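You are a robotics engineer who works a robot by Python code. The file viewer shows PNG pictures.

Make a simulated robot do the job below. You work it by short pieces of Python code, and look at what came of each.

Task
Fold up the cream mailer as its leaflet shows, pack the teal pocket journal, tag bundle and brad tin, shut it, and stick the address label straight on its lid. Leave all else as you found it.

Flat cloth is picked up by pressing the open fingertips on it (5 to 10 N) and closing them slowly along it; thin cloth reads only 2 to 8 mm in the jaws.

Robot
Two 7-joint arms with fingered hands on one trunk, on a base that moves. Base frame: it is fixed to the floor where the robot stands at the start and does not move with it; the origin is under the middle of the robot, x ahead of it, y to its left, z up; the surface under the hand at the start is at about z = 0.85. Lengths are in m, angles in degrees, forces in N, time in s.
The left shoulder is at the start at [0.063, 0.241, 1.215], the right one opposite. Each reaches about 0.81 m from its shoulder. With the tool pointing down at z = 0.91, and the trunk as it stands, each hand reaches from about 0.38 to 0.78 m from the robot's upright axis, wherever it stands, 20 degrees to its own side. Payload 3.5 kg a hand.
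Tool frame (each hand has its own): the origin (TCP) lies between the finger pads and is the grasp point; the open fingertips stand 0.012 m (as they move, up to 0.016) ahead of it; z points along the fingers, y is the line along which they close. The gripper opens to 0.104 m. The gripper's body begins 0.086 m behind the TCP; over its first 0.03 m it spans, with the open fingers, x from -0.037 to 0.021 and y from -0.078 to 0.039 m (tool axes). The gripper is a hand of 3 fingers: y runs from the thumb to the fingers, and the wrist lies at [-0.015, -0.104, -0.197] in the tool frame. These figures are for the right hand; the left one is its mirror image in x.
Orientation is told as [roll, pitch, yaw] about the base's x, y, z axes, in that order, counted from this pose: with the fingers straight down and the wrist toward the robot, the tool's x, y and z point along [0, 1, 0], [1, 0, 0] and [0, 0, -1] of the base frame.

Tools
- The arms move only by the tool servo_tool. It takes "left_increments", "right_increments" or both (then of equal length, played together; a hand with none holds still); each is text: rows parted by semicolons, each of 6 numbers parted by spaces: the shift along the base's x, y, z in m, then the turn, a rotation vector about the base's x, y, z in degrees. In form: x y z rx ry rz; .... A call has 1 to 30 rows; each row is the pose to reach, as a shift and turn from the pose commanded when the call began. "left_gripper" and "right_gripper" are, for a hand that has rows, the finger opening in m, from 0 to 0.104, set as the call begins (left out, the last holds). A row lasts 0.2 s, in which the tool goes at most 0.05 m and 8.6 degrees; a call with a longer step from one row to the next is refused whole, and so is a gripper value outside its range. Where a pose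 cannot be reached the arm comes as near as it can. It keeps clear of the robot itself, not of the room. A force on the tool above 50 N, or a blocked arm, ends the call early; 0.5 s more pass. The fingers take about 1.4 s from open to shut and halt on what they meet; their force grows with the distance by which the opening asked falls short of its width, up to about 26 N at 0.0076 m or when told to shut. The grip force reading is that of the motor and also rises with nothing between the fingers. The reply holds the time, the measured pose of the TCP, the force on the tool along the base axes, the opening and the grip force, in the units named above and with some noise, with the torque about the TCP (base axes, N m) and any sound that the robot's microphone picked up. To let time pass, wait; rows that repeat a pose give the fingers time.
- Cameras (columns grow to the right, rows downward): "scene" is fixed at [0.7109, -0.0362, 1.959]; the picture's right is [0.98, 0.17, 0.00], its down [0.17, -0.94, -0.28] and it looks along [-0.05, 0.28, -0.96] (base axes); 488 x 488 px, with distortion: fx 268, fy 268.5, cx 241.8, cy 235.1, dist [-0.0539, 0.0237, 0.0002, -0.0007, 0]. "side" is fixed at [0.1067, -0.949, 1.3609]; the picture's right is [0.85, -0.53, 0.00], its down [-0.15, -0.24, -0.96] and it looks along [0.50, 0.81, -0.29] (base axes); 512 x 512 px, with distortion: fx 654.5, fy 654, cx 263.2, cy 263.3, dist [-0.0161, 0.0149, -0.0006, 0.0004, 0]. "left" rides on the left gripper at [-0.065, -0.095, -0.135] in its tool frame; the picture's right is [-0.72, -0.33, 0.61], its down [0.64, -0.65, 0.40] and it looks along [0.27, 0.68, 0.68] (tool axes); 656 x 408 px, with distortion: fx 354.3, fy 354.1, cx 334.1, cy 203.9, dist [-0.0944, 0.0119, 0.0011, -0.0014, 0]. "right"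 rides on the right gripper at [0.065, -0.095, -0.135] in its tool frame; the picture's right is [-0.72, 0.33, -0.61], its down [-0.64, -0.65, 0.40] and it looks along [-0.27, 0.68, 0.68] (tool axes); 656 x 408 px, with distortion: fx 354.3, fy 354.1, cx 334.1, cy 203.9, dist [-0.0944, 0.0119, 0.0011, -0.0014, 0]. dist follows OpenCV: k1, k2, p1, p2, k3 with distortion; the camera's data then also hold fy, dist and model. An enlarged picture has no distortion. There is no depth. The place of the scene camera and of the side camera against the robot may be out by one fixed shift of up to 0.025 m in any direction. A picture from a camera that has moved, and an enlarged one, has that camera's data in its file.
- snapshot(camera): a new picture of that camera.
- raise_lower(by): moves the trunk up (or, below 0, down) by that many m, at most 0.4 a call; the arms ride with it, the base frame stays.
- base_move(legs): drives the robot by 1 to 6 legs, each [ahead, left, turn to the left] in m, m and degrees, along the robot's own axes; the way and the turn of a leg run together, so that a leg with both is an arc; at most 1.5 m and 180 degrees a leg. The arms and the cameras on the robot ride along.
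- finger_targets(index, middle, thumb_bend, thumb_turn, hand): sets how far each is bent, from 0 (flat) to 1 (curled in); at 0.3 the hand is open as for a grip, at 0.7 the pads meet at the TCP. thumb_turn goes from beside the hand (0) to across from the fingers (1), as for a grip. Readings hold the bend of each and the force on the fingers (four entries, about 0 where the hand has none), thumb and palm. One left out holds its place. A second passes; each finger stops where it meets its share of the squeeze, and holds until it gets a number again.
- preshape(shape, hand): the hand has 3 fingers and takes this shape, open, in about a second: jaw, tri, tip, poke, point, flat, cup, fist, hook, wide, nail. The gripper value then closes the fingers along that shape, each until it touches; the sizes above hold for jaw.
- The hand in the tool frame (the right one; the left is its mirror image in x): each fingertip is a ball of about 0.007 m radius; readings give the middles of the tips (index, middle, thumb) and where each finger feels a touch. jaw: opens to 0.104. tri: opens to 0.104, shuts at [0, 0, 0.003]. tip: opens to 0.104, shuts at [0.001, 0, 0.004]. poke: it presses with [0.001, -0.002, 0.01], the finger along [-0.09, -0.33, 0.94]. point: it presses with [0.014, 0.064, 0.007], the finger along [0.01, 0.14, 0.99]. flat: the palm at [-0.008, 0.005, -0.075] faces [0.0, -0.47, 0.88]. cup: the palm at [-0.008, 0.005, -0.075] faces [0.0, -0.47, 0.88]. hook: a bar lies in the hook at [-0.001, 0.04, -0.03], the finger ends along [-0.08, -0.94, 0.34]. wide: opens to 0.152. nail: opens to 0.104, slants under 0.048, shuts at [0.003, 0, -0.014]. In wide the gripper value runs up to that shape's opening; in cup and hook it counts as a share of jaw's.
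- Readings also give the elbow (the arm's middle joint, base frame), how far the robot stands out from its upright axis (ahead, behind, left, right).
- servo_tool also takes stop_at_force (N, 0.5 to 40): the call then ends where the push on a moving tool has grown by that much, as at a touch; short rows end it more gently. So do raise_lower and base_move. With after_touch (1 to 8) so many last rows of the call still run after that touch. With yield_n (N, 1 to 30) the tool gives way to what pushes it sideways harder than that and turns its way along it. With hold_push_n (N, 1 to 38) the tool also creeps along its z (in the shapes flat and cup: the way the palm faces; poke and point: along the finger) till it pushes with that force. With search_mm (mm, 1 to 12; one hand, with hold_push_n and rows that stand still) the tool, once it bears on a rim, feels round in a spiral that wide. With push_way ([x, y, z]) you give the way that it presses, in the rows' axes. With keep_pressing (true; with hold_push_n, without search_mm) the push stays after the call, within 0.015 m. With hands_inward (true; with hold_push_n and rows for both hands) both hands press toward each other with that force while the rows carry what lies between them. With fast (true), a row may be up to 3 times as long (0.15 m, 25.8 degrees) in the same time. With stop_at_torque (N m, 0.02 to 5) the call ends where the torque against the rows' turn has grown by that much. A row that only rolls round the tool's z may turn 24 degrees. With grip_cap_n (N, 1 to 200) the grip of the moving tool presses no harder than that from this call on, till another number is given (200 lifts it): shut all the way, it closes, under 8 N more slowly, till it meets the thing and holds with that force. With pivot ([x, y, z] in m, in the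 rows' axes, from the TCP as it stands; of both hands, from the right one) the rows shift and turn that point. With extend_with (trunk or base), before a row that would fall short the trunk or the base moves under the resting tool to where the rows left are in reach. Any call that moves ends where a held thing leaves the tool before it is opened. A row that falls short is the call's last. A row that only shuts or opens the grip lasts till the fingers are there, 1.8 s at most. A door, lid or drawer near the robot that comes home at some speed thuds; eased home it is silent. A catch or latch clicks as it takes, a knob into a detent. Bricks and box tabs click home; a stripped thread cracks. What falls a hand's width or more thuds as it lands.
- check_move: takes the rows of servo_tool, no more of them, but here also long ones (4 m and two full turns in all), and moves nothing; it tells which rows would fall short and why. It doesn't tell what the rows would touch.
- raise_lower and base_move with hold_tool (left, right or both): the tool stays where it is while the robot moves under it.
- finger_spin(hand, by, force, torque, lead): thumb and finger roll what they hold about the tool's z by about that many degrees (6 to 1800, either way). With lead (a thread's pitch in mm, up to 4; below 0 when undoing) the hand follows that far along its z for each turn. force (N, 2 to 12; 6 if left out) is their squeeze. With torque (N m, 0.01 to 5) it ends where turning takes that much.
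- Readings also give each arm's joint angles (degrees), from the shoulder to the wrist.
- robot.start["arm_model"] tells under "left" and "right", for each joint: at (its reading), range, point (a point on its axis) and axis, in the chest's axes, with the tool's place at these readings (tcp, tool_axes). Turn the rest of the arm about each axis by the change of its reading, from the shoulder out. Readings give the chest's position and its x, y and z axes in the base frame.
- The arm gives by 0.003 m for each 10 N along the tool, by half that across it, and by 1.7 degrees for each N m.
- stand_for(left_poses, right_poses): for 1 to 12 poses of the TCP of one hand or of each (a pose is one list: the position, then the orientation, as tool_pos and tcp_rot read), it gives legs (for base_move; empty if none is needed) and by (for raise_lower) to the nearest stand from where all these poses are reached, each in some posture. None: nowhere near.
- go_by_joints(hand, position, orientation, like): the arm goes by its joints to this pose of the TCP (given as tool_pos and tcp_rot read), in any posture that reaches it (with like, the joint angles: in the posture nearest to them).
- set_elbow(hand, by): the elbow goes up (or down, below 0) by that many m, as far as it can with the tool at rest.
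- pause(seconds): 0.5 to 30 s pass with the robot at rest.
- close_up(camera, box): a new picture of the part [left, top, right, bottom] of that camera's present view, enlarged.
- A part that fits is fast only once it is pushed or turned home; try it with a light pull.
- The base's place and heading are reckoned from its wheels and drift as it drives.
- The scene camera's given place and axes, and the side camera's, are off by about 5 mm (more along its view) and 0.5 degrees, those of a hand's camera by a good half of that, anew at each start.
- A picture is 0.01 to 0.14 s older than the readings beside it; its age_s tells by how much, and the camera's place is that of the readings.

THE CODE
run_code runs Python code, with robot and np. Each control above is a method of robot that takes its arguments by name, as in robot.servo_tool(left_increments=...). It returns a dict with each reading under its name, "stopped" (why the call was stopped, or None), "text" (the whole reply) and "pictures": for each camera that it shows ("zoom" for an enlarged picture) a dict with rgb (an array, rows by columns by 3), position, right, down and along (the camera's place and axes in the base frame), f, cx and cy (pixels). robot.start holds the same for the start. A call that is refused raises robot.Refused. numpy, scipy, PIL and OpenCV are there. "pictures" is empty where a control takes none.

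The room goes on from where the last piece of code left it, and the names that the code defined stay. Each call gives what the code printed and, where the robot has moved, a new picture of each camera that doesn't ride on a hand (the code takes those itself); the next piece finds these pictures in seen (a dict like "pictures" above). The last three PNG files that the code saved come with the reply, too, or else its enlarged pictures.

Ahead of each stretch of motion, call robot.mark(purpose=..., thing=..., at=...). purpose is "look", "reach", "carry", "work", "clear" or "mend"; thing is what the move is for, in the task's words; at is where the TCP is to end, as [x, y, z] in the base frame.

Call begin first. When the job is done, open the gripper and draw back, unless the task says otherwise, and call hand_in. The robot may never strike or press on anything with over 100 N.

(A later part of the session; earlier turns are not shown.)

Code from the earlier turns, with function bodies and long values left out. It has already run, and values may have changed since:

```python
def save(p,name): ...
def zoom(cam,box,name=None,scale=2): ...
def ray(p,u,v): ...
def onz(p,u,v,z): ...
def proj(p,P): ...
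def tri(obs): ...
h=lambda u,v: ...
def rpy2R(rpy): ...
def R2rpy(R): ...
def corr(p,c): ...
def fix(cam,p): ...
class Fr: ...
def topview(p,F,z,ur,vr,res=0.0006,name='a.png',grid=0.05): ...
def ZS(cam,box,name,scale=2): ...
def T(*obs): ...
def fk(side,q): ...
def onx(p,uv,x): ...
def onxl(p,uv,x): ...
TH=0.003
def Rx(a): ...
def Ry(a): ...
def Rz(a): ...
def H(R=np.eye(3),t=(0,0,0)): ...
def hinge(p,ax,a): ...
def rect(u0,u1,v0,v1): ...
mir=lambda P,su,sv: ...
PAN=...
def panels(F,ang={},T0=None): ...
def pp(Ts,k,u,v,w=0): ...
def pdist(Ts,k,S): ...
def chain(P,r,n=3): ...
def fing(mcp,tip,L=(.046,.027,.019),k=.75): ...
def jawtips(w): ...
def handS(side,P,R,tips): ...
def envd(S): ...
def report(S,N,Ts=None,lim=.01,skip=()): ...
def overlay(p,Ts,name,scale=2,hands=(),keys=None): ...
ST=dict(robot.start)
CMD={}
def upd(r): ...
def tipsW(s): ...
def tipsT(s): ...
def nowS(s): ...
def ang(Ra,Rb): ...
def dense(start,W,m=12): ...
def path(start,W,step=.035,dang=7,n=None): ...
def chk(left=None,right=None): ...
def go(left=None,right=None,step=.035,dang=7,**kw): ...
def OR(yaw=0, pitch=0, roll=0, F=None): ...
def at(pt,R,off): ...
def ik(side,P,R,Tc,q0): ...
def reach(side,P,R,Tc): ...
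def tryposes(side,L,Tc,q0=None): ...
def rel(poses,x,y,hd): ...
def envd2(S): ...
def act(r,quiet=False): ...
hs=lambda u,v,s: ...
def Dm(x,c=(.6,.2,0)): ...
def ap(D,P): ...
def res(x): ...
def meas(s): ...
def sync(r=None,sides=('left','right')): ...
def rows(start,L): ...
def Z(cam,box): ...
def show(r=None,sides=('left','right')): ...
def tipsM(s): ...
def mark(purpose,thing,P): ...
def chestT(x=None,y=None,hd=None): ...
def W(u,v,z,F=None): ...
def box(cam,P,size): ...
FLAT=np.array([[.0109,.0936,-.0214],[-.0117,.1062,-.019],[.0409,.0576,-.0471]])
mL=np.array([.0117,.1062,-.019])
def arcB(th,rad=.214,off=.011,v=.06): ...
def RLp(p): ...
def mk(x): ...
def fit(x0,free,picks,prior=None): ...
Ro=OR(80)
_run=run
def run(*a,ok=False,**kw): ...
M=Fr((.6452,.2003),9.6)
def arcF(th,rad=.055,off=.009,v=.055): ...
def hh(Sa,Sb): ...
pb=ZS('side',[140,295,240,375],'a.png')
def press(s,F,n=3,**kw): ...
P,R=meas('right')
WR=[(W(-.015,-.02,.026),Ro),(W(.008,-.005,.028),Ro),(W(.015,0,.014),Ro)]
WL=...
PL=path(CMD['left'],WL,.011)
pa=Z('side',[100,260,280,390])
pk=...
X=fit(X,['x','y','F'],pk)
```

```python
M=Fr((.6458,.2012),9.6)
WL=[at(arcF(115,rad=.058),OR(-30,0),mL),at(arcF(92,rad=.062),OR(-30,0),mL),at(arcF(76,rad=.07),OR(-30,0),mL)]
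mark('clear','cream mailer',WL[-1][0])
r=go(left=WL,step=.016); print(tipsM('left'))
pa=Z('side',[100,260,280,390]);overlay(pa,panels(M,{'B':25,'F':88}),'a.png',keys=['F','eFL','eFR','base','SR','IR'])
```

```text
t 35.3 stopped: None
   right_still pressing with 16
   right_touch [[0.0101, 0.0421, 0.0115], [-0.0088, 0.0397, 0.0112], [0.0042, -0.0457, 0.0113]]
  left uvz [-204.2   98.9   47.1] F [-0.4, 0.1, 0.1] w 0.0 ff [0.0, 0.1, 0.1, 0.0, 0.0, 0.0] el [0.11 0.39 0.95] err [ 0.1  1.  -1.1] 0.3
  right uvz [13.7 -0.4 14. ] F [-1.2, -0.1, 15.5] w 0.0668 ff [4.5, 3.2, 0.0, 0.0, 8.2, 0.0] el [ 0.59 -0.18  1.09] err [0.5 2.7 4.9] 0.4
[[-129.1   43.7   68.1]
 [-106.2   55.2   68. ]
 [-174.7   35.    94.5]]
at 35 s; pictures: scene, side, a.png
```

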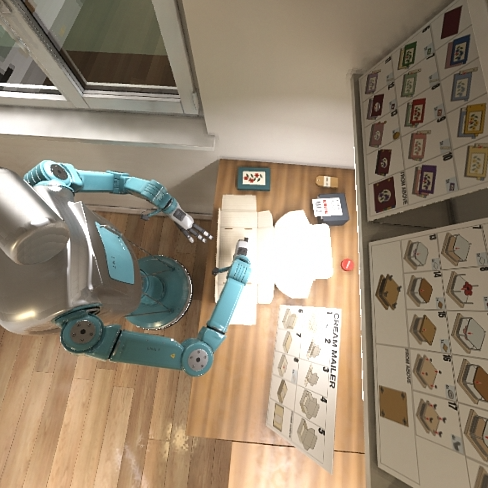

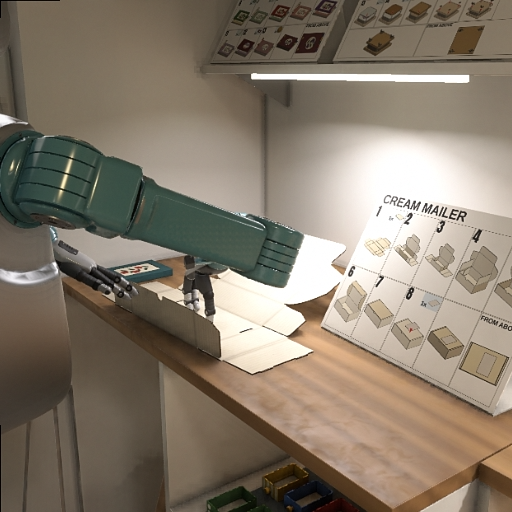

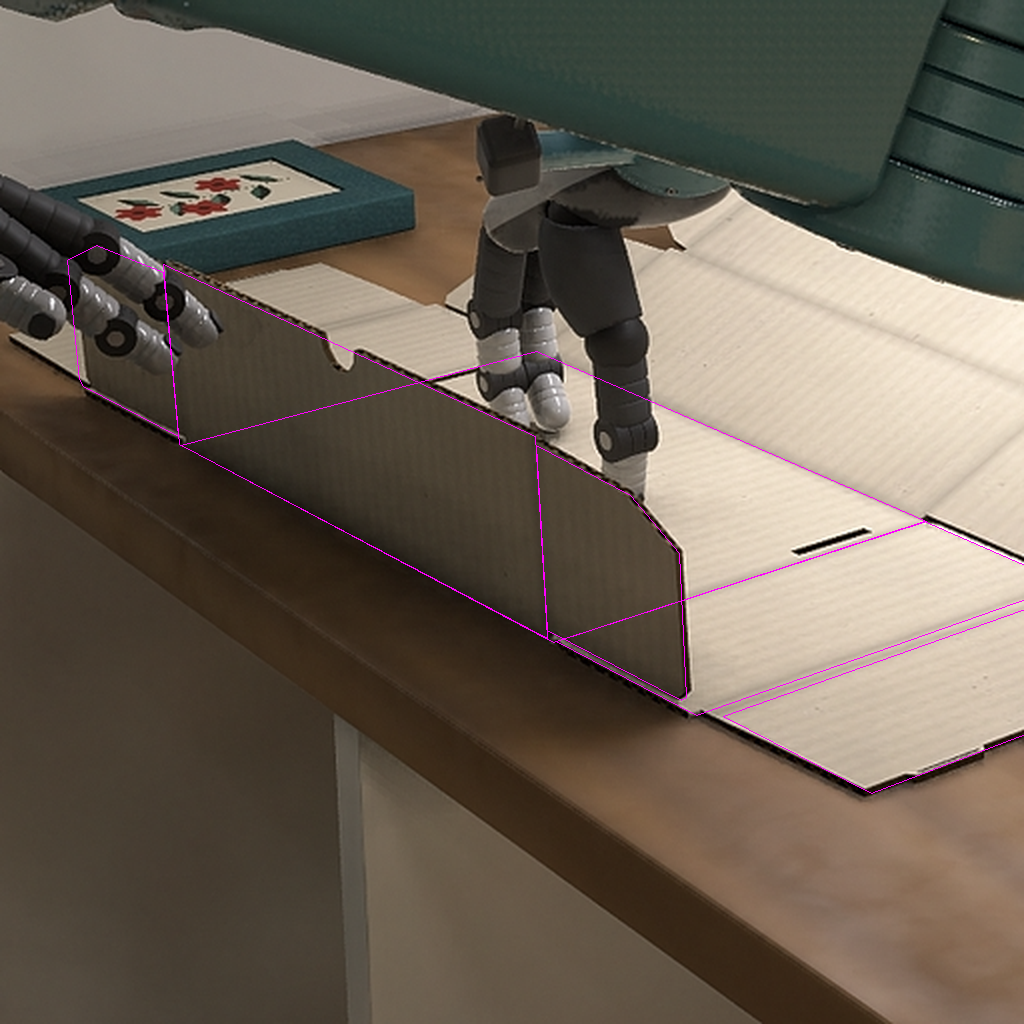

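```python
M2=Fr((0.576,0.197),6.0)
mark('reach','cream mailer',W(-.055,.125,.115,M2))
r=act(robot.preshape(shape='jaw',hand='left'),quiet=True)
WL=[(W(-.185,.11,.10),OR(-32)),(W(-.06,.135,.12,M2),OR(-35,F=M2))]
PL=path(CMD['left'],WL,.035)
for P,R in PL: print(report(*handS('left',P,R,jawtips(.104)),panels(M,{'B':25,'F':88}),.012),end='')
r=run(left=PL,lg=.05)
P,R=CMD['right'];Tm=H(M2.R,M2.o)@np.linalg.inv(H(M.R,M.o))
tgt=(ap(Tm,P)+[0,0,.002],Tm[:3,:3]@R)
print(hh(nowS('left'),handS('right',*tgt,tipsT('right'))))
mark('work','cream mailer',tgt[0])
r=run(right=path(CMD['right'],[tgt],.009)+[tgt],hold_push_n=9);print(tipsM('right'))
Ts=panels(M2,{'B':25,'F':88})
pc=Z('scene',[175,175,335,335]);overlay(pc,Ts,'b.png')
```

```text
{}{}{}{}t 37.5 stopped: None
   right_still pressing with 16
   right_touch [[0.0101, 0.0435, 0.0107], [-0.0083, 0.0402, 0.0112], [0.0044, -0.0456, 0.0117]]
  left uvz [-120.6  148.8  120. ] F [-0.2, 1.6, 0.1] w 0.056 ff [0.0, 0.1, 0.0, 0.0, 0.1, 0.1] el [0.2  0.43 1.01] err [-0.1  2.9  0. ] 0.5
  right uvz [13.7 -0.4 14. ] F [-0.4, 1.0, 14.7] w 0.067 ff [3.8, 2.7, 0.0, 0.1, 9.0, 0.1] el [ 0.59 -0.18  1.09] err [0.5 2.7 4.9] 0.4
(79, 'index', 'palm')
t 39.6 stopped: None
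   right_touch [[0.0086, 0.0451, 0.011], [-0.0073, 0.0413, 0.0111], [0.0019, -0.0481, 0.0103]]
  left uvz [-121.   147.6  119.9] F [-0.4, -0.6, -0.7] w 0.0499 ff [0.0, 0.0, 0.1, 0.0, 0.0, 0.0] el [0.2  0.42 1.01] err [-0.3  1.6 -0.1] 0.3
  right uvz [-54.2   4.6  13.5] F [3.9, -0.4, 9.3] w 0.0688 ff [2.2, 3.5, 0.1, 0.0, 3.9, 0.1] el [ 0.58 -0.2   1.08] err [0. 0. 0.] 0.0
[[-49.6  46.9   9.4]
 [-32.6  42.5  10.3]
 [-63.2 -37.7  10.2]]
at 40 s; pictures: scene, side, b.png
```

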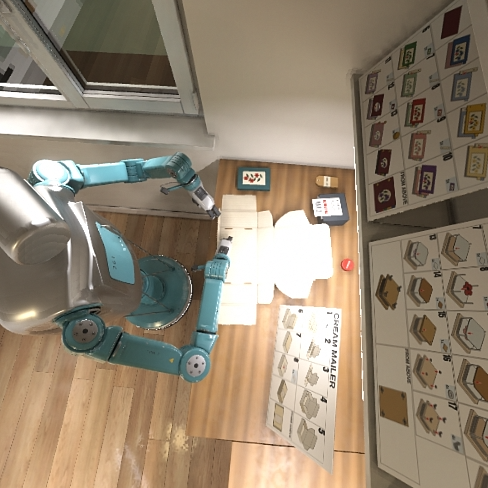

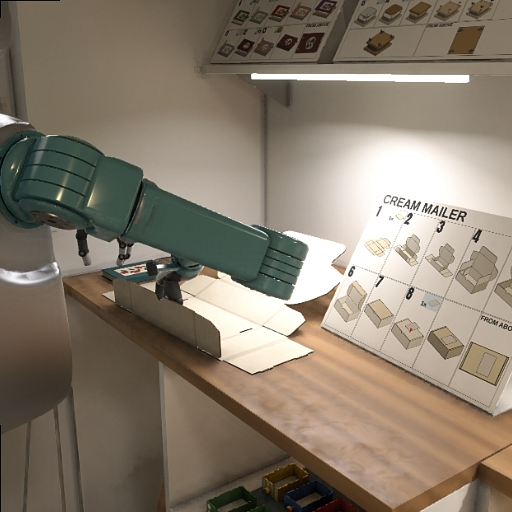

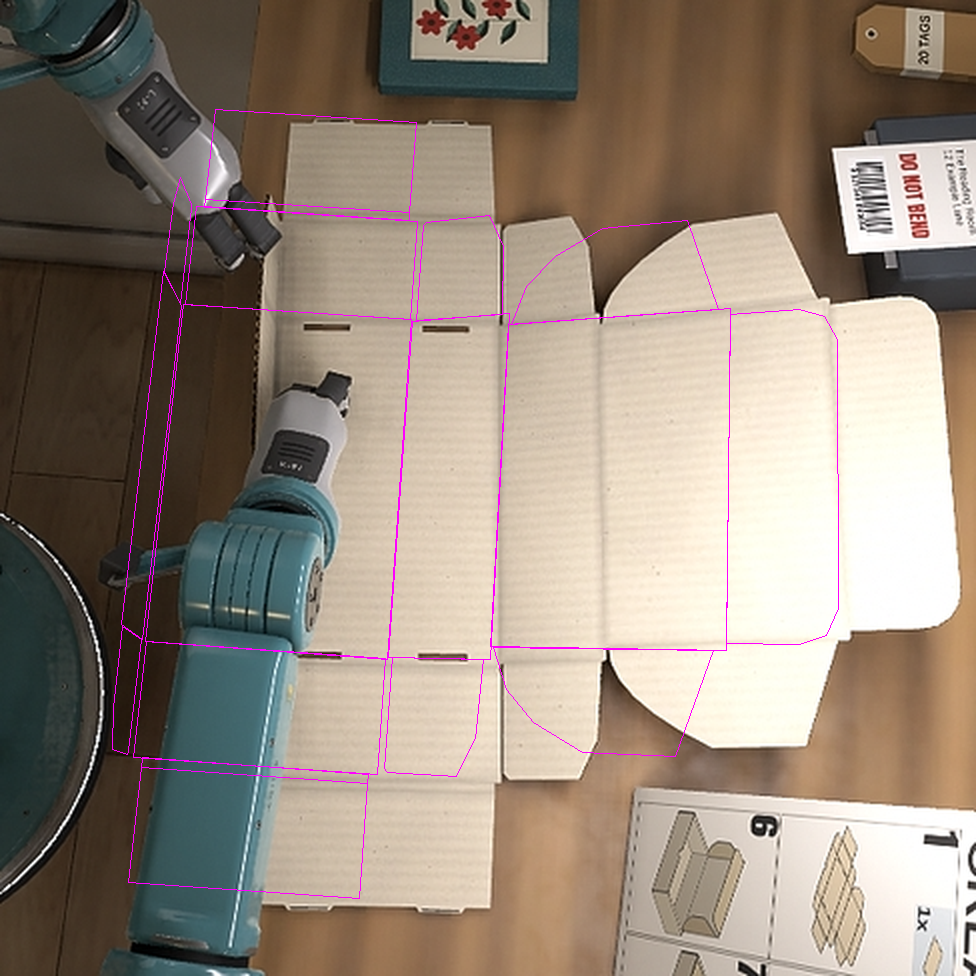

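```python
Ro2=OR(89,F=M2)
WR=[(W(-.058,.003,.021),OR(84)),(W(-.064,0,.021,M2),Ro2)]
PR=path(CMD['right'],WR,.009,4)
print(hh(nowS('left'),handS('right',*WR[-1],tipsT('right'))),chk(right=PR))
mark('work','cream mailer',WR[-1][0])
r=run(right=PR,rg=.08);print(tipsM('right'))
Ts=panels(M2,{'B':25,'F':88})
pc=Z('scene',[175,175,335,335]);overlay(pc,Ts,'b.png')
```

```text
(62, 'index', 'middle') every row is in reach
right fingertips at the last pose, as now bent (base frame): [[0.501, 0.222, 0.862], [0.519, 0.223, 0.863], [0.515, 0.138, 0.863]]
t 42.2 stopped: None
  left uvz [-120.7  147.7  119.5] F [-0.1, 0.1, 0.8] w 0.0499 ff [0.0, 0.1, 0.0, 0.0, 0.0, 0.1] el [0.2  0.42 1.01] err [-0.   1.8 -0.5] 0.3
  right uvz [-136.1   11.4   14.7] F [0.6, -1.7, 0.7] w 0.0797 ff [0.5, 0.1, 0.0, 0.0, 0.1, 0.0] el [ 0.57 -0.19  1.07] err [-2.6 -0.5 -6.3] 0.6
[[-138.3   59.6   10.2]
 [-121.5   57.2   10.8]
 [-140.6  -36.5   12.2]]
at 42 s; pictures: scene, side, b.png
```

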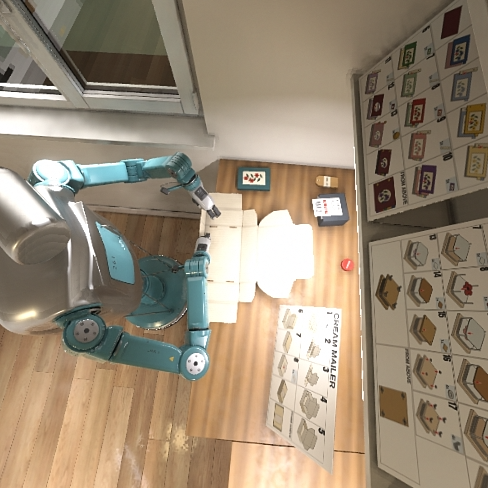

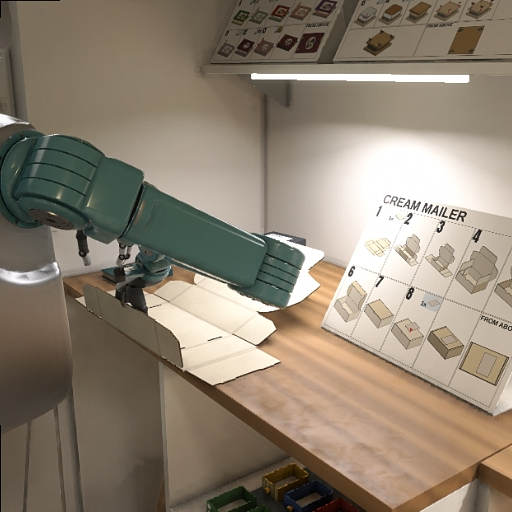

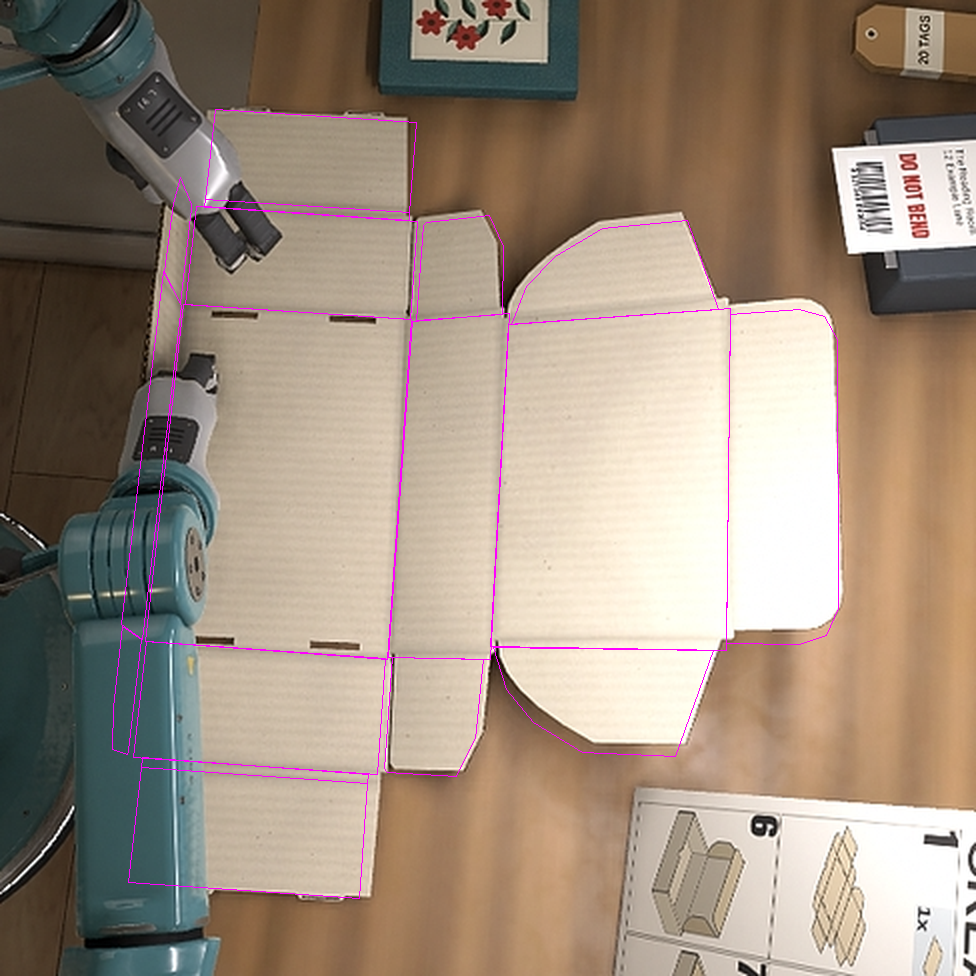

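```python
X=dict(x=M2.o[0],y=M2.o[1],yaw=7,B=25,F=86)
t_=.0015
pk=[(pc,(208,110),2,'IL',(-.074,.2715,t_)),(pc,(407,118),2,'IL',(.074,.2715,t_)),(pc,(371,897),2,'IR',(.074,-.2715,t_)),(pc,(235,315),2,'base',(-.042,.1145,t_)),(pc,(352,319),2,'base',(.042,.1145,t_)),(pc,(335,646),2,'base',(.042,-.1145,t_)),(pc,(681,212),2,'wL',(.278,.174,t_)),(pc,(686,744),2,'wR',(.278,-.174,t_)),(pc,(733,638),2,'lid',(.308,-.11,t_)),(pc,(727,298),2,'lid',(.308,.11,t_))]
X=fit(X,['x','y','yaw','B'],pk);M=Fr((X['x'],X['y']),X['yaw'])
sync()
A0={'B':25,'F':88}
iR=FLAT[0].copy()
FL2=np.array([FLAT[0],FLAT[1],[.085,.02,-.065]])
def lidpt(B,r,v,off,lid=0,wing=0):
    Ts=panels(M,{'B':B,'lid':lid,'wR':wing,'wL':wing});k='B' if r<.073 else 'lid'
    return pp(Ts,k,.081+r,v,-TH/2-off)
print(M.l([[.482+(.635-y)*.094,y,0] for y in (.4,.2,0)]))
seq=[(25,0,.125,-.20,.016,86,14),(25,0,.125,-.112,.016,90,16),(35,6,.125,-.112,.008,92,16),(50,10,.125,-.11,.008,94,14),(70,10,.125,-.11,.008,95,10),(90,10,.125,-.11,.008,93,8),(103,10,.125,-.11,.008,90,6),(120,10,.125,-.11,.008,85,6),(135,10,.125,-.11,.008,80,6)]
Lh=(W(-.014,-.012,.014),OR(-35))
q=np.array(ST['right_joint angles'])
for B,l,r_,v,off,yw,pt in seq:
    P,R=at(lidpt(B,r_,v,off,l),OR(yw,pt),iR);Ts=panels(M,{'B':B,'lid':l,'F':88})
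    q,e,el=ik('right',P,R,chestT(),q)
    print(B,report(*handS('right',P,R,FL2),Ts,.025),'| L',report(*handS('left',*Lh,jawtips(.05)),Ts,.02,skip=('table','base')),reach('right',P,R,chestT())[0],round(e,4),q.round(0))
```

```text
{'x': 0.5765, 'y': 0.1972, 'yaw': 7.6, 'B': 23.9} [-2. -0.  0.  0.  1. -1. -1. -0.  1.  1. -0.  0.  1. -1. -1.  1. -0.  0.  1. -0.]
[[-0.045   0.2106  0.    ]
 [-0.0527  0.0098  0.    ]
 [-0.0604 -0.1909  0.    ]]
25 {'leaflet': ('wrist', 20), 'wR': ('middle', 22)} | L {'F': ('thumb', 15)} 0.569 0.0002 [ 60.  52. -58.  36. 130. -71. -98.]
25 {'leaflet': ('wrist', 13), 'lid': ('index', 9), 'wR': ('middle', -10)} | L {'F': ('thumb', 15)} 0.575 0.0001 [ 64.  40. -60.  30. 127. -70. -97.]
35 {'lid': ('index', 1), 'wR': ('index', -9)} | L {'F': ('thumb', 15)} 0.558 0.0 [ 64.  48. -61.  45. 127. -69. -90.]
50 {'lid': ('index', 1), 'wR': ('index', -9)} | L {'F': ('thumb', 15)} 0.531 0.0 [ 64.  54. -62.  60. 125. -66. -82.]
70 {'lid': ('index', 1), 'wR': ('index', -1)} | L {'F': ('thumb', 15)} 0.488 0.0 [ 66.  63. -64.  78. 121. -63. -70.]
90 {'lid': ('index', 1), 'wR': ('index', 1)} | L {'F': ('thumb', 15)} 0.435 0.0 [ 64.  71. -65.  95. 117. -56. -59.]
103 {'lid': ('index', 1), 'wR': ('index', 1)} | L {'F': ('thumb', 15)} 0.395 0.0002 [ 64.  76. -67. 106. 111. -50. -49.]
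120 {'lid': ('index', 1), 'wR': ('index', 1)} | L {'F': ('thumb', 15), 'B': ('middle', 5), 'lid': ('wrist', -26), 'tuck': ('wrist', -46), 'wL': ('wrist', 17)} 0.346 0.0 [ 60.  83. -70. 119. 103. -40. -37.]
135 {'lid': ('index', 1), 'wR': ('index', 1)} | L {'F': ('thumb', 15), 'B': ('middle', -9), 'lid': ('thumb', -19), 'tuck': ('cam', -12)} 0.31 0.0 [ 57.  86. -74. 127.  87. -31. -20.]
at 42 s; pictures: none, as the robot has not moved
```

```python
def run(*a,ok=False,**kw):
    r=_run(*a,**kw)
    if 'hold_push_n' in kw:
        for s in('left','right'):
            if kw.get(s):
                P,R=meas(s);F_=np.array(ST[s+'_wrist_force']);CMD[s]=(P+R[:,2]*.00028*max(0,-F_@R[:,2]),R)
    if r['stopped'] and not ok and 'stop_at_force' not in kw: raise RuntimeError('stopped: '+str(r['stopped']))
    return r
def press(s,F,n=3,**kw): return run(**{s:[CMD[s]]*n},hold_push_n=F,keep_pressing=True,**kw)
Ts=panels(M,{'B':24,'F':88})
WR=[(W(-.04,-.015,.05),OR(86)),(W(.02,-.12,.085),OR(86,5)),(W(.15,-.30,.065),OR(85,12))]
WL=[(W(-.045,.12,.115),OR(-35)),(W(-.025,.06,.10),OR(-35)),(W(-.012,-.005,.06),OR(-35)),(W(-.012,-.012,.018),OR(-35))]
n=14;PR=path(CMD['right'],WR,n=n);PL=path(CMD['left'],WL,n=n-4);PL=[CMD['left']]*4+PL
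for a,b in zip(PL,PR):
    Sa=handS('left',*a,jawtips(.05));Sb=handS('right',*b,jawtips(.08));print(hh(Sa,Sb),report(*Sa,Ts),report(*Sb,Ts))
print(chk(left=PL,right=PR))
```

```text
(58, 'index', 'middle') {} {}
(64, 'index', 'middle') {} {}
(82, 'index', 'middle') {} {}
(108, 'index', 'middle') {} {}
(115, 'index', 'middle') {} {}
(122, 'index', 'middle') {} {}
(129, 'index', 'middle') {} {}
(137, 'index', 'index') {} {}
(143, 'index', 'index') {} {}
(151, 'index', 'index') {} {}
(161, 'index', 'index') {} {}
(177, 'index', 'index') {} {}
(201, 'index', 'index') {} {}
(229, 'index', 'index') {'table': ('index', 7), 'base': ('index', 4)} {}
every row is in reach
left fingertips at the last pose, as now bent (base frame): [[0.592, 0.153, 0.865], [0.6, 0.168, 0.865], [0.538, 0.189, 0.866]]
right fingertips at the last pose, as now bent (base frame): [[0.753, -0.048, 0.922], [0.77, -0.047, 0.922], [0.761, -0.141, 0.903]]
at 42 s; pictures: scene, side
```

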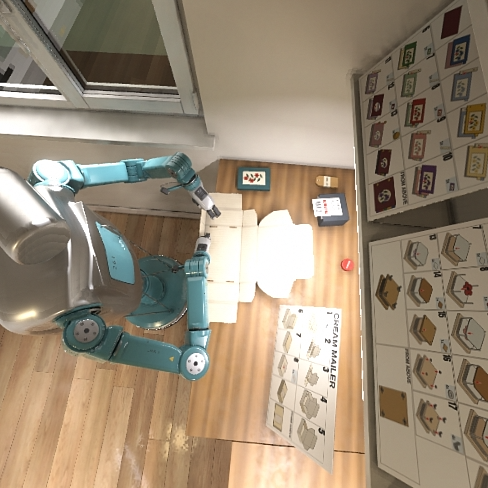

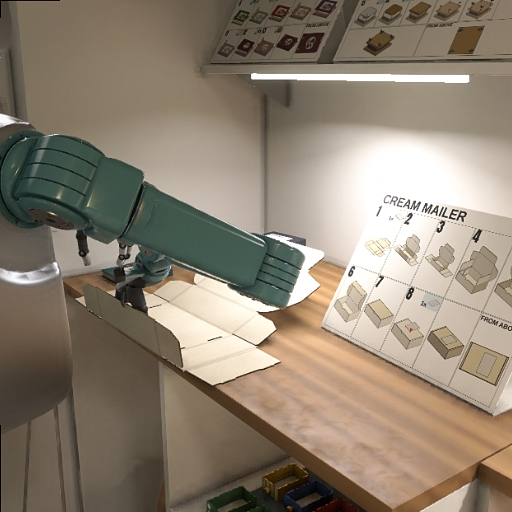

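```python
PL[-1]=(PL[-1][0]+[0,0,.003],PL[-1][1]);PL.append(PL[-1])
mark('reach','cream mailer',PR[-1][0])
r=run(left=PL,right=PR,rg=.104)
r=press('left',16,4);print(tipsM('left'))
r=act(robot.finger_targets(index=0,middle=0,thumb_bend=0,thumb_turn=0,hand='right'));print(ST['right_fingertips'],ST['right_bend'],tipsM('right'))
pc=Z('scene',[175,175,335,335]);overlay(pc,Ts,'b.png',hands=[nowS('right')[0][[9,19,29]]])
```

```text
t 46.2 stopped: None
  left uvz [-11.1 -14.5  21.8] F [-0.1, -0.2, 0.0] w 0.0501 ff [0.1, 0.0, 0.1, 0.0, 0.1, 0.0] el [0.24 0.36 1.  ] err [ 1.3 -2.3  0.8] 0.3
  right uvz [ 148.1 -301.    64.6] F [-0.4, 0.5, 1.1] w 0.099 ff [0.1, 0.0, 0.1, 0.0, 0.0, 0.0] el [ 0.53 -0.35  1.15] err [-1.7 -1.3 -0.4] 0.3
t 47.6 stopped: None
   left_mean force [-1.63, -0.22, 8.46]
   left_still pressing with 16
   left_touch [[-0.0099, 0.032, 0.0116], [0.008, 0.0298, 0.0121], [0.005, -0.0269, 0.003]]
   right_mean force [0.11, -0.14, -0.04]
  left uvz [-10.1 -15.   13.4] F [-2.2, -0.9, 15.6] w 0.0485 ff [12.0, 2.8, 0.0, 0.1, 0.9, 0.0] el [0.24 0.36 1.  ] err [0. 0. 0.] 0.0
  right uvz [ 148.5 -302.3   64.8] F [-0.3, 0.0, -0.5] w 0.099 ff [0.1, 0.0, 0.0, 0.0, 0.1, 0.0] el [ 0.53 -0.35  1.15] err [-1.2 -2.5 -0.2] 0.3
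[[ 11.1 -37.5  10.7]
 [ 21.5 -23.7  10.1]
 [-37.4   3.4   8.9]]
t 49.6 stopped: None
   left_mean force [-3.88, 1.13, 15.54]
   left_still pressing with 16
   left_touch [[-0.0098, 0.037, 0.0121], [0.0073, 0.0307, 0.0118], None]
   right_mean force [-0.01, -0.26, -0.11]
  left uvz [-10.3 -15.   13.1] F [-3.3, 1.4, 14.0] w 0.0513 ff [5.8, 8.7, 0.1, 0.0, 0.1, 0.0] el [0.23 0.36 0.99] err [-0.3 -0.1  4.1] 0.3
  right uvz [ 149.8 -300.9   65.2] F [-1.0, 0.5, 0.5] w 0.1644 ff [0.1, 0.1, 0.1, 0.0, 0.0, 0.0] el [ 0.53 -0.35  1.15] err [-0.  -0.9  0.2] 0.3
[[0.0121, 0.0966, -0.024], [-0.011, 0.1062, -0.0189], [0.0685, -0.0738, -0.0284]] [0.0, 0.0, 0.02, 0.5] [[ 145.1 -210.7  108.8]
 [ 169.  -202.2  105.8]
 [  75.2 -373.1   77.6]]
at 50 s; pictures: scene, side, b.png
```

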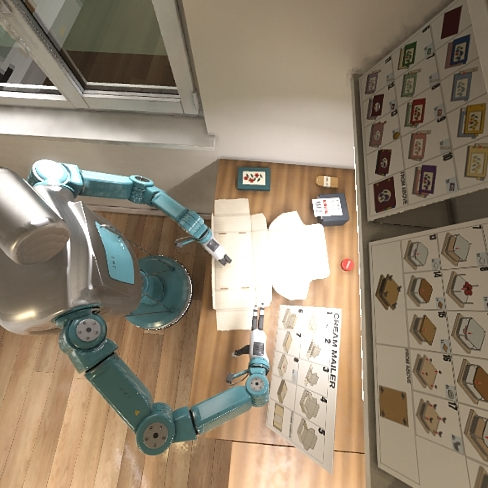

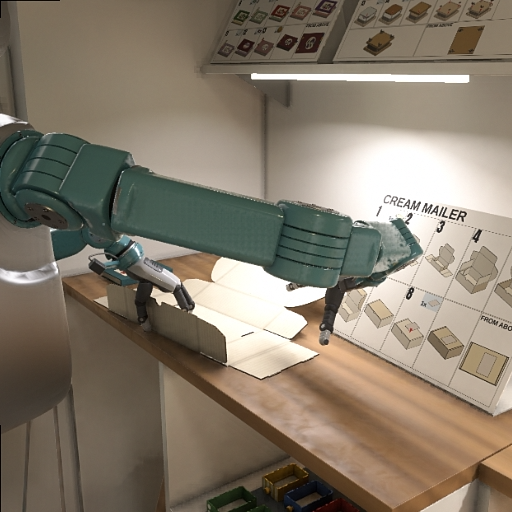

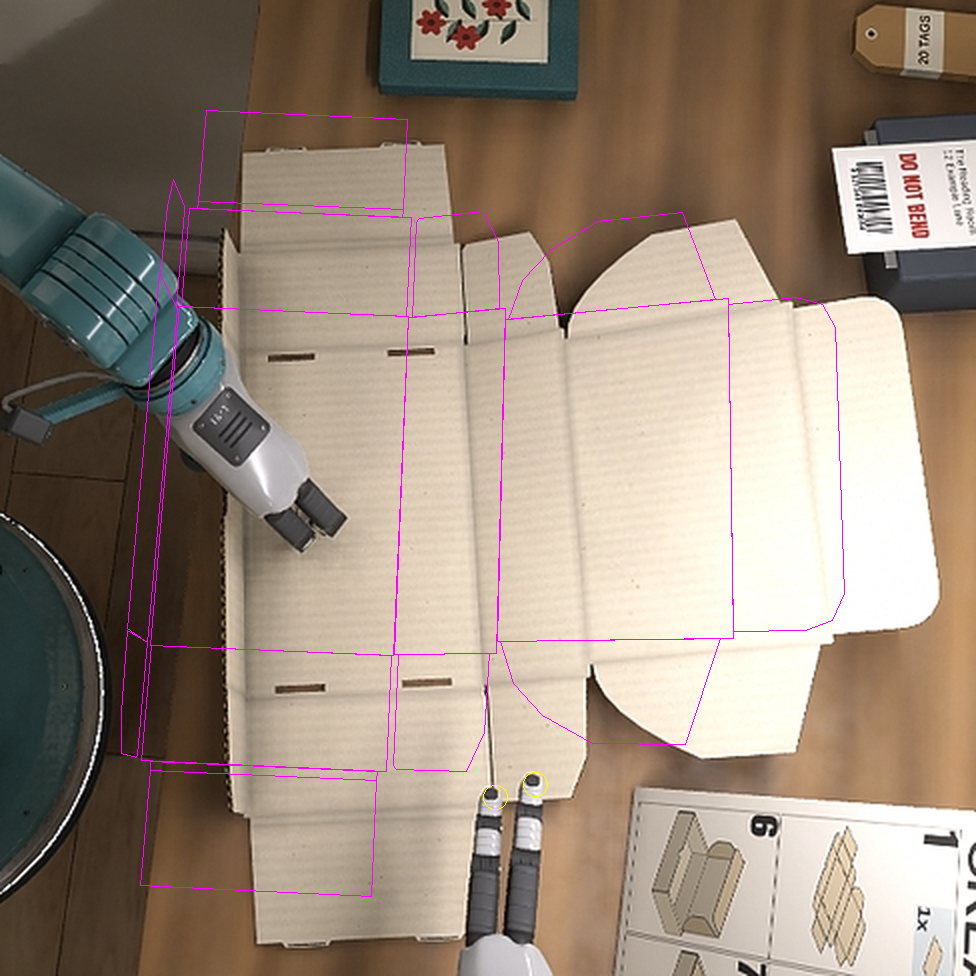

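```python
pk=[(pc,(243,153),2,'IL',(-.074,.2715,t_)),(pc,(444,144),2,'IL',(.074,.2715,t_)),(pc,(256,943),2,'IR',(-.074,-.2715,t_)),(pc,(291,357),2,'base',(-.042,.1145,t_)),(pc,(411,352),2,'base',(.042,.1145,t_)),(pc,(427,683),2,'base',(.042,-.1145,t_)),(pc,(300,689),2,'base',(-.042,-.1145,t_)),(pc,(735,220),2,'wL',(.278,.174,t_)),(pc,(795,751),2,'wR',(.278,-.174,t_)),(pc,(833,641),2,'lid',(.308,-.11,t_)),(pc,(224,228),2,'eFL',(-.135,.1925,0))]
X=fit(dict(x=.63,y=.18,yaw=12,B=24,F=88),['x','y','yaw','B','F'],pk);M=Fr((X['x'],X['y']),X['yaw'])
print(tipsM('left'));Ts=mk(X)
pa=Z('side',[90,230,290,390]);overlay(pa,Ts,'a.png',keys=['F','eFL','eFR','base','SR','IR'])
pb=Z('left',[0,0,656,408]);overlay(pb,Ts,'b.png',scale=1.3,keys=['F','eFL','eFR','base'])
```

```text
{'x': 0.6315, 'y': 0.1788, 'yaw': 12.7, 'B': 23.4, 'F': 90.3} [-2. -0.  0.  1.  0. -0. -0.  0. -0.  0. -0. -0.  0. -0.  1. -1.  1.  1. -0.  1. -0. -1.]
[[-38.2 -11.7  10.2]
 [-29.7   4.   10. ]
 [-86.8  36.7   8.6]]
at 50 s; pictures: a.png, b.png
```

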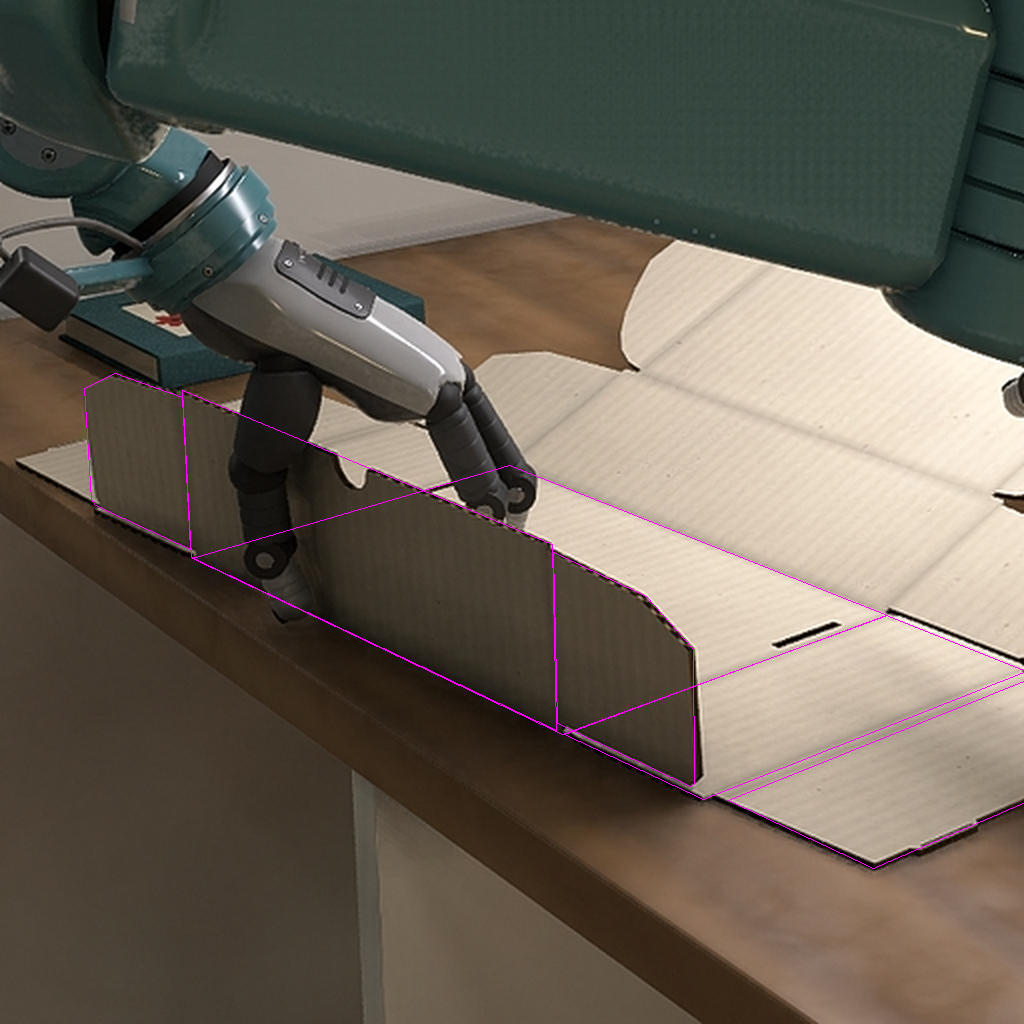

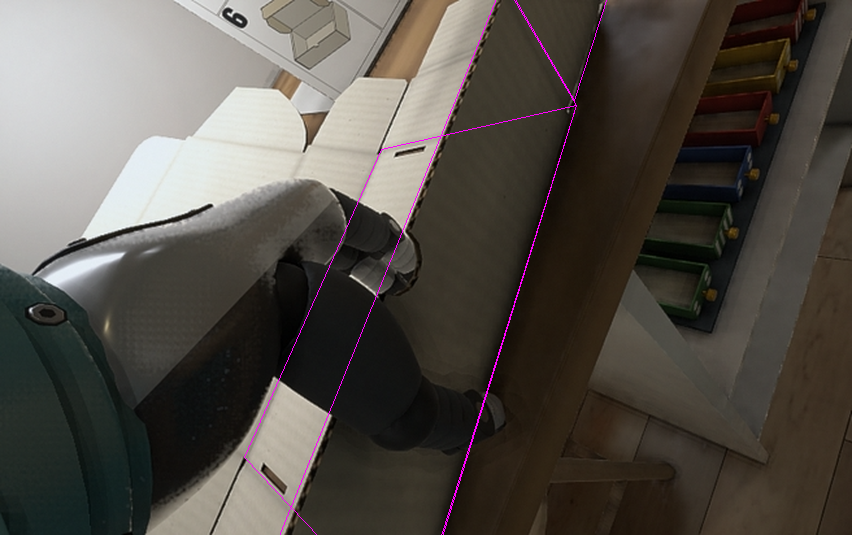

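```python
M2=Fr((0.573,0.197),5.8)
mark('mend','cream mailer',W(-.0825,.008,.022,M2))
WL=[(W(-.068,.016,.018),OR(-32)),(W(-.0825,.008,.023),OR(0))]
PL=path(CMD['left'],WL,.02,6)
tg=(W(-.0825,.008,.023,M2),OR(0,F=M2))
print(chk(left=PL+[tg]))
r=run(left=PL,lg=.06)
r=run(left=[CMD['left']],lg=0,grip_cap_n=8);print(tipsM('left'),ST['left_grasp_force'])
```

```text
every row is in reach
left fingertips at the last pose, as now bent (base frame): [[0.524, 0.187, 0.864], [0.52, 0.203, 0.864], [0.456, 0.187, 0.867]]
t 51.5 stopped: None
  left uvz [-82.4   8.7  18.8] F [0.6, -0.7, -0.4] w 0.0609 ff [0.1, 0.0, 0.0, 0.0, 0.0, 0.1] el [0.24 0.32 0.99] err [-0.1  0.7 -4.2] 1.3
  right uvz [  73.8 -283.3   64.7] F [0.1, 0.1, -0.9] w 0.1676 ff [0.1, 0.0, 0.0, 0.1, 0.1, 0.0] el [ 0.53 -0.35  1.15] err [ 1.  -0.9 -0.3] 0.3
t 54.3 stopped: None
   left_mean force [0.13, 0.0, 0.31]
   left_touch [[-0.0058, -0.0011, 0.0049], [0.0106, -0.0011, 0.0057], [-0.0005, -0.0047, 0.0034]]
   right_mean force [-0.07, 0.11, 0.0]
  left uvz [-82.3   8.8  18.7] F [0.8, -0.1, 0.7] w 0.0002 ff [5.8, 0.9, 0.1, 0.1, 6.2, 0.0] el [0.24 0.32 0.98] err [-0.   0.8 -4.3] 1.3
  right uvz [  73.9 -283.4   64.6] F [0.3, 0.3, -0.2] w 0.167 ff [0.0, 0.0, 0.0, 0.0, 0.0, 0.0] el [ 0.53 -0.35  1.15] err [ 1.1 -1.  -0.4] 0.3
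[[-79.4   3.3  14.8]
 [-77.4  20.1  14.3]
 [-92.8   8.5  16.9]] 8.0
at 54 s; pictures: scene, side
```

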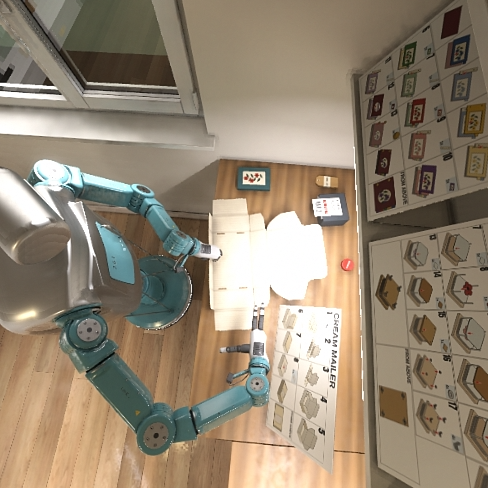

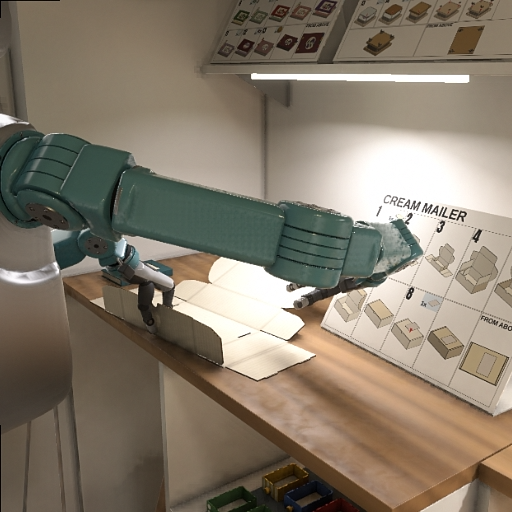

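```python
sync()
P,R=CMD['left'];tg=(W(-.0825+.0035,.008,.0185,M2),OR(0,F=M2))
r=run(left=path(CMD['left'],[tg],.011,3));print(ST['right_fingertips'],ST['right_bend'])
Ts=panels(M2,{'B':24,'F':88})
pc=Z('scene',[175,175,335,335]);overlay(pc,Ts,'b.png')
```

```text
t 55.9 stopped: None
   left_touch [[-0.0064, -0.0032, 0.0042], [0.0119, -0.0011, 0.0046], [0.0002, -0.0052, 0.0031]]
  left uvz [-131.9   47.6   18.6] F [1.3, 0.0, 2.0] w 0.0002 ff [7.3, 2.7, 0.0, 0.0, 8.8, 0.0] el [0.19 0.37 0.97] err [-1.3 -0.6  0.1] 0.3
  right uvz [  73.7 -283.2   64.7] F [-0.2, -0.4, -0.5] w 0.1671 ff [0.0, 0.1, 0.1, 0.0, 0.0, 0.0] el [ 0.53 -0.35  1.15] err [-0.2  0.1  0.1] 0.0
[[0.0121, 0.0966, -0.024], [-0.0119, 0.1077, -0.0217], [0.1068, -0.0453, -0.0888]] [0.0, 0.0, 0.04, 0.0]
at 56 s; pictures: scene, side, b.png
```

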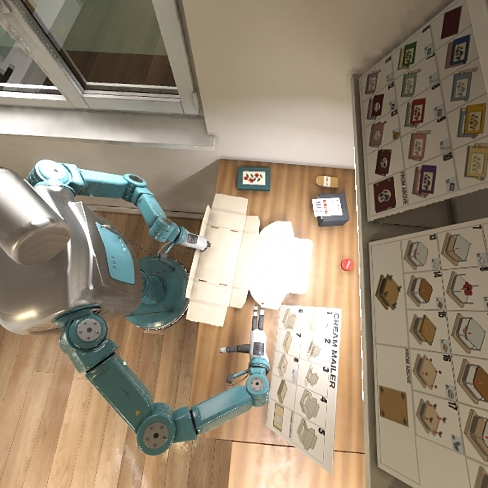

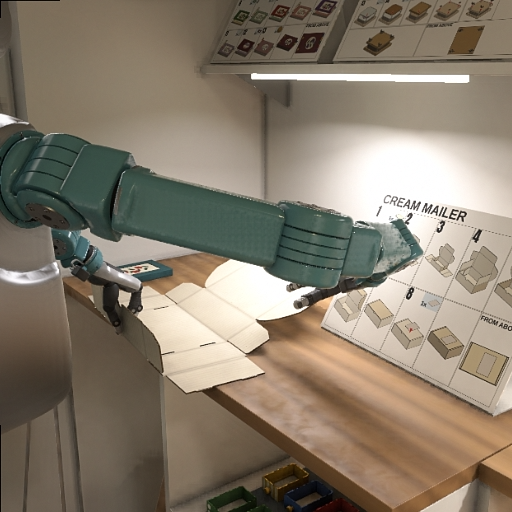

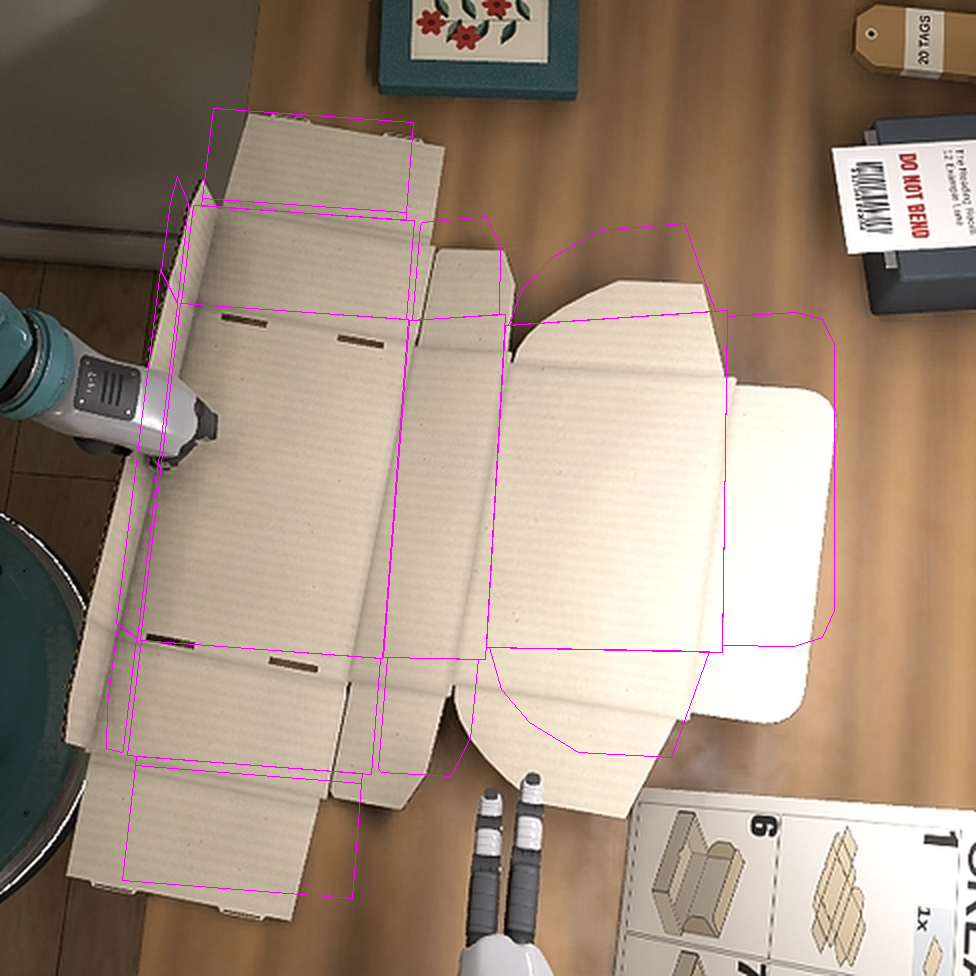

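```python
pk=[(pc,(248,113),2,'IL',(-.074,.2715,t_)),(pc,(444,147),2,'IL',(.074,.2715,t_)),(pc,(67,876),2,'IR',(-.074,-.2715,t_)),(pc,(291,921),2,'IR',(.074,-.2715,t_)),(pc,(244,320),2,'base',(-.042,.1145,t_)),(pc,(360,341),2,'base',(.042,.1145,t_)),(pc,(293,664),2,'base',(.042,-.1145,t_)),(pc,(703,284),2,'wL',(.278,.174,t_)),(pc,(627,817),2,'wR',(.278,-.174,t_)),(pc,(690,719),2,'lid',(.308,-.11,t_)),(pc,(204,181),2,'eFL',(-.135,.1925,0))]
X=fit(dict(x=.57,y=.18,yaw=0,B=24,F=85),['x','y','yaw','B','F'],pk);M=Fr((X['x'],X['y']),X['yaw'])
P,R=CMD['left'];Tm=H(M2.R,M2.o)@np.linalg.inv(H(M.R,M.o));tg=(ap(Tm,P),Tm[:3,:3]@R)
r=run(left=path(CMD['left'],[tg],.01,1.5));M=M2
pc=Z('scene',[175,175,335,335]);overlay(pc,panels(M,{'B':24,'F':85}),'b.png');print(tipsM('left'))
```

```text
{'x': 0.5678, 'y': 0.1873, 'yaw': -0.6, 'B': 21.7, 'F': 91.2} [-2. -0.  0.  0. -1. -1.  2. -1. -1.  0.  0.  0.  1.  1.  0. -0. -0.  2.  0.  0.  0. -1.]
t 57.2 stopped: None
   left_touch [[-0.0041, -0.0027, 0.0042], [0.0123, 0.0007, 0.0056], [-0.0004, -0.0052, 0.003]]
  left uvz [-71.9  10.4  20. ] F [0.5, -0.6, 0.3] w 0.0002 ff [3.3, 4.8, 0.0, 0.1, 8.2, 0.0] el [0.19 0.36 0.97] err [-2.1  0.1  1.5] 0.2
  right uvz [ 200.7 -266.7   64.7] F [-0.5, -0.5, -0.1] w 0.1671 ff [0.0, 0.0, 0.0, 0.0, 0.1, 0.1] el [ 0.53 -0.35  1.15] err [-0.1 -0.1  0.1] 0.0
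[[-74.5   3.8  16.1]
 [-71.3  20.5  16.6]
 [-87.7   8.9  16.6]]
at 57 s; pictures: scene, side, b.png
```

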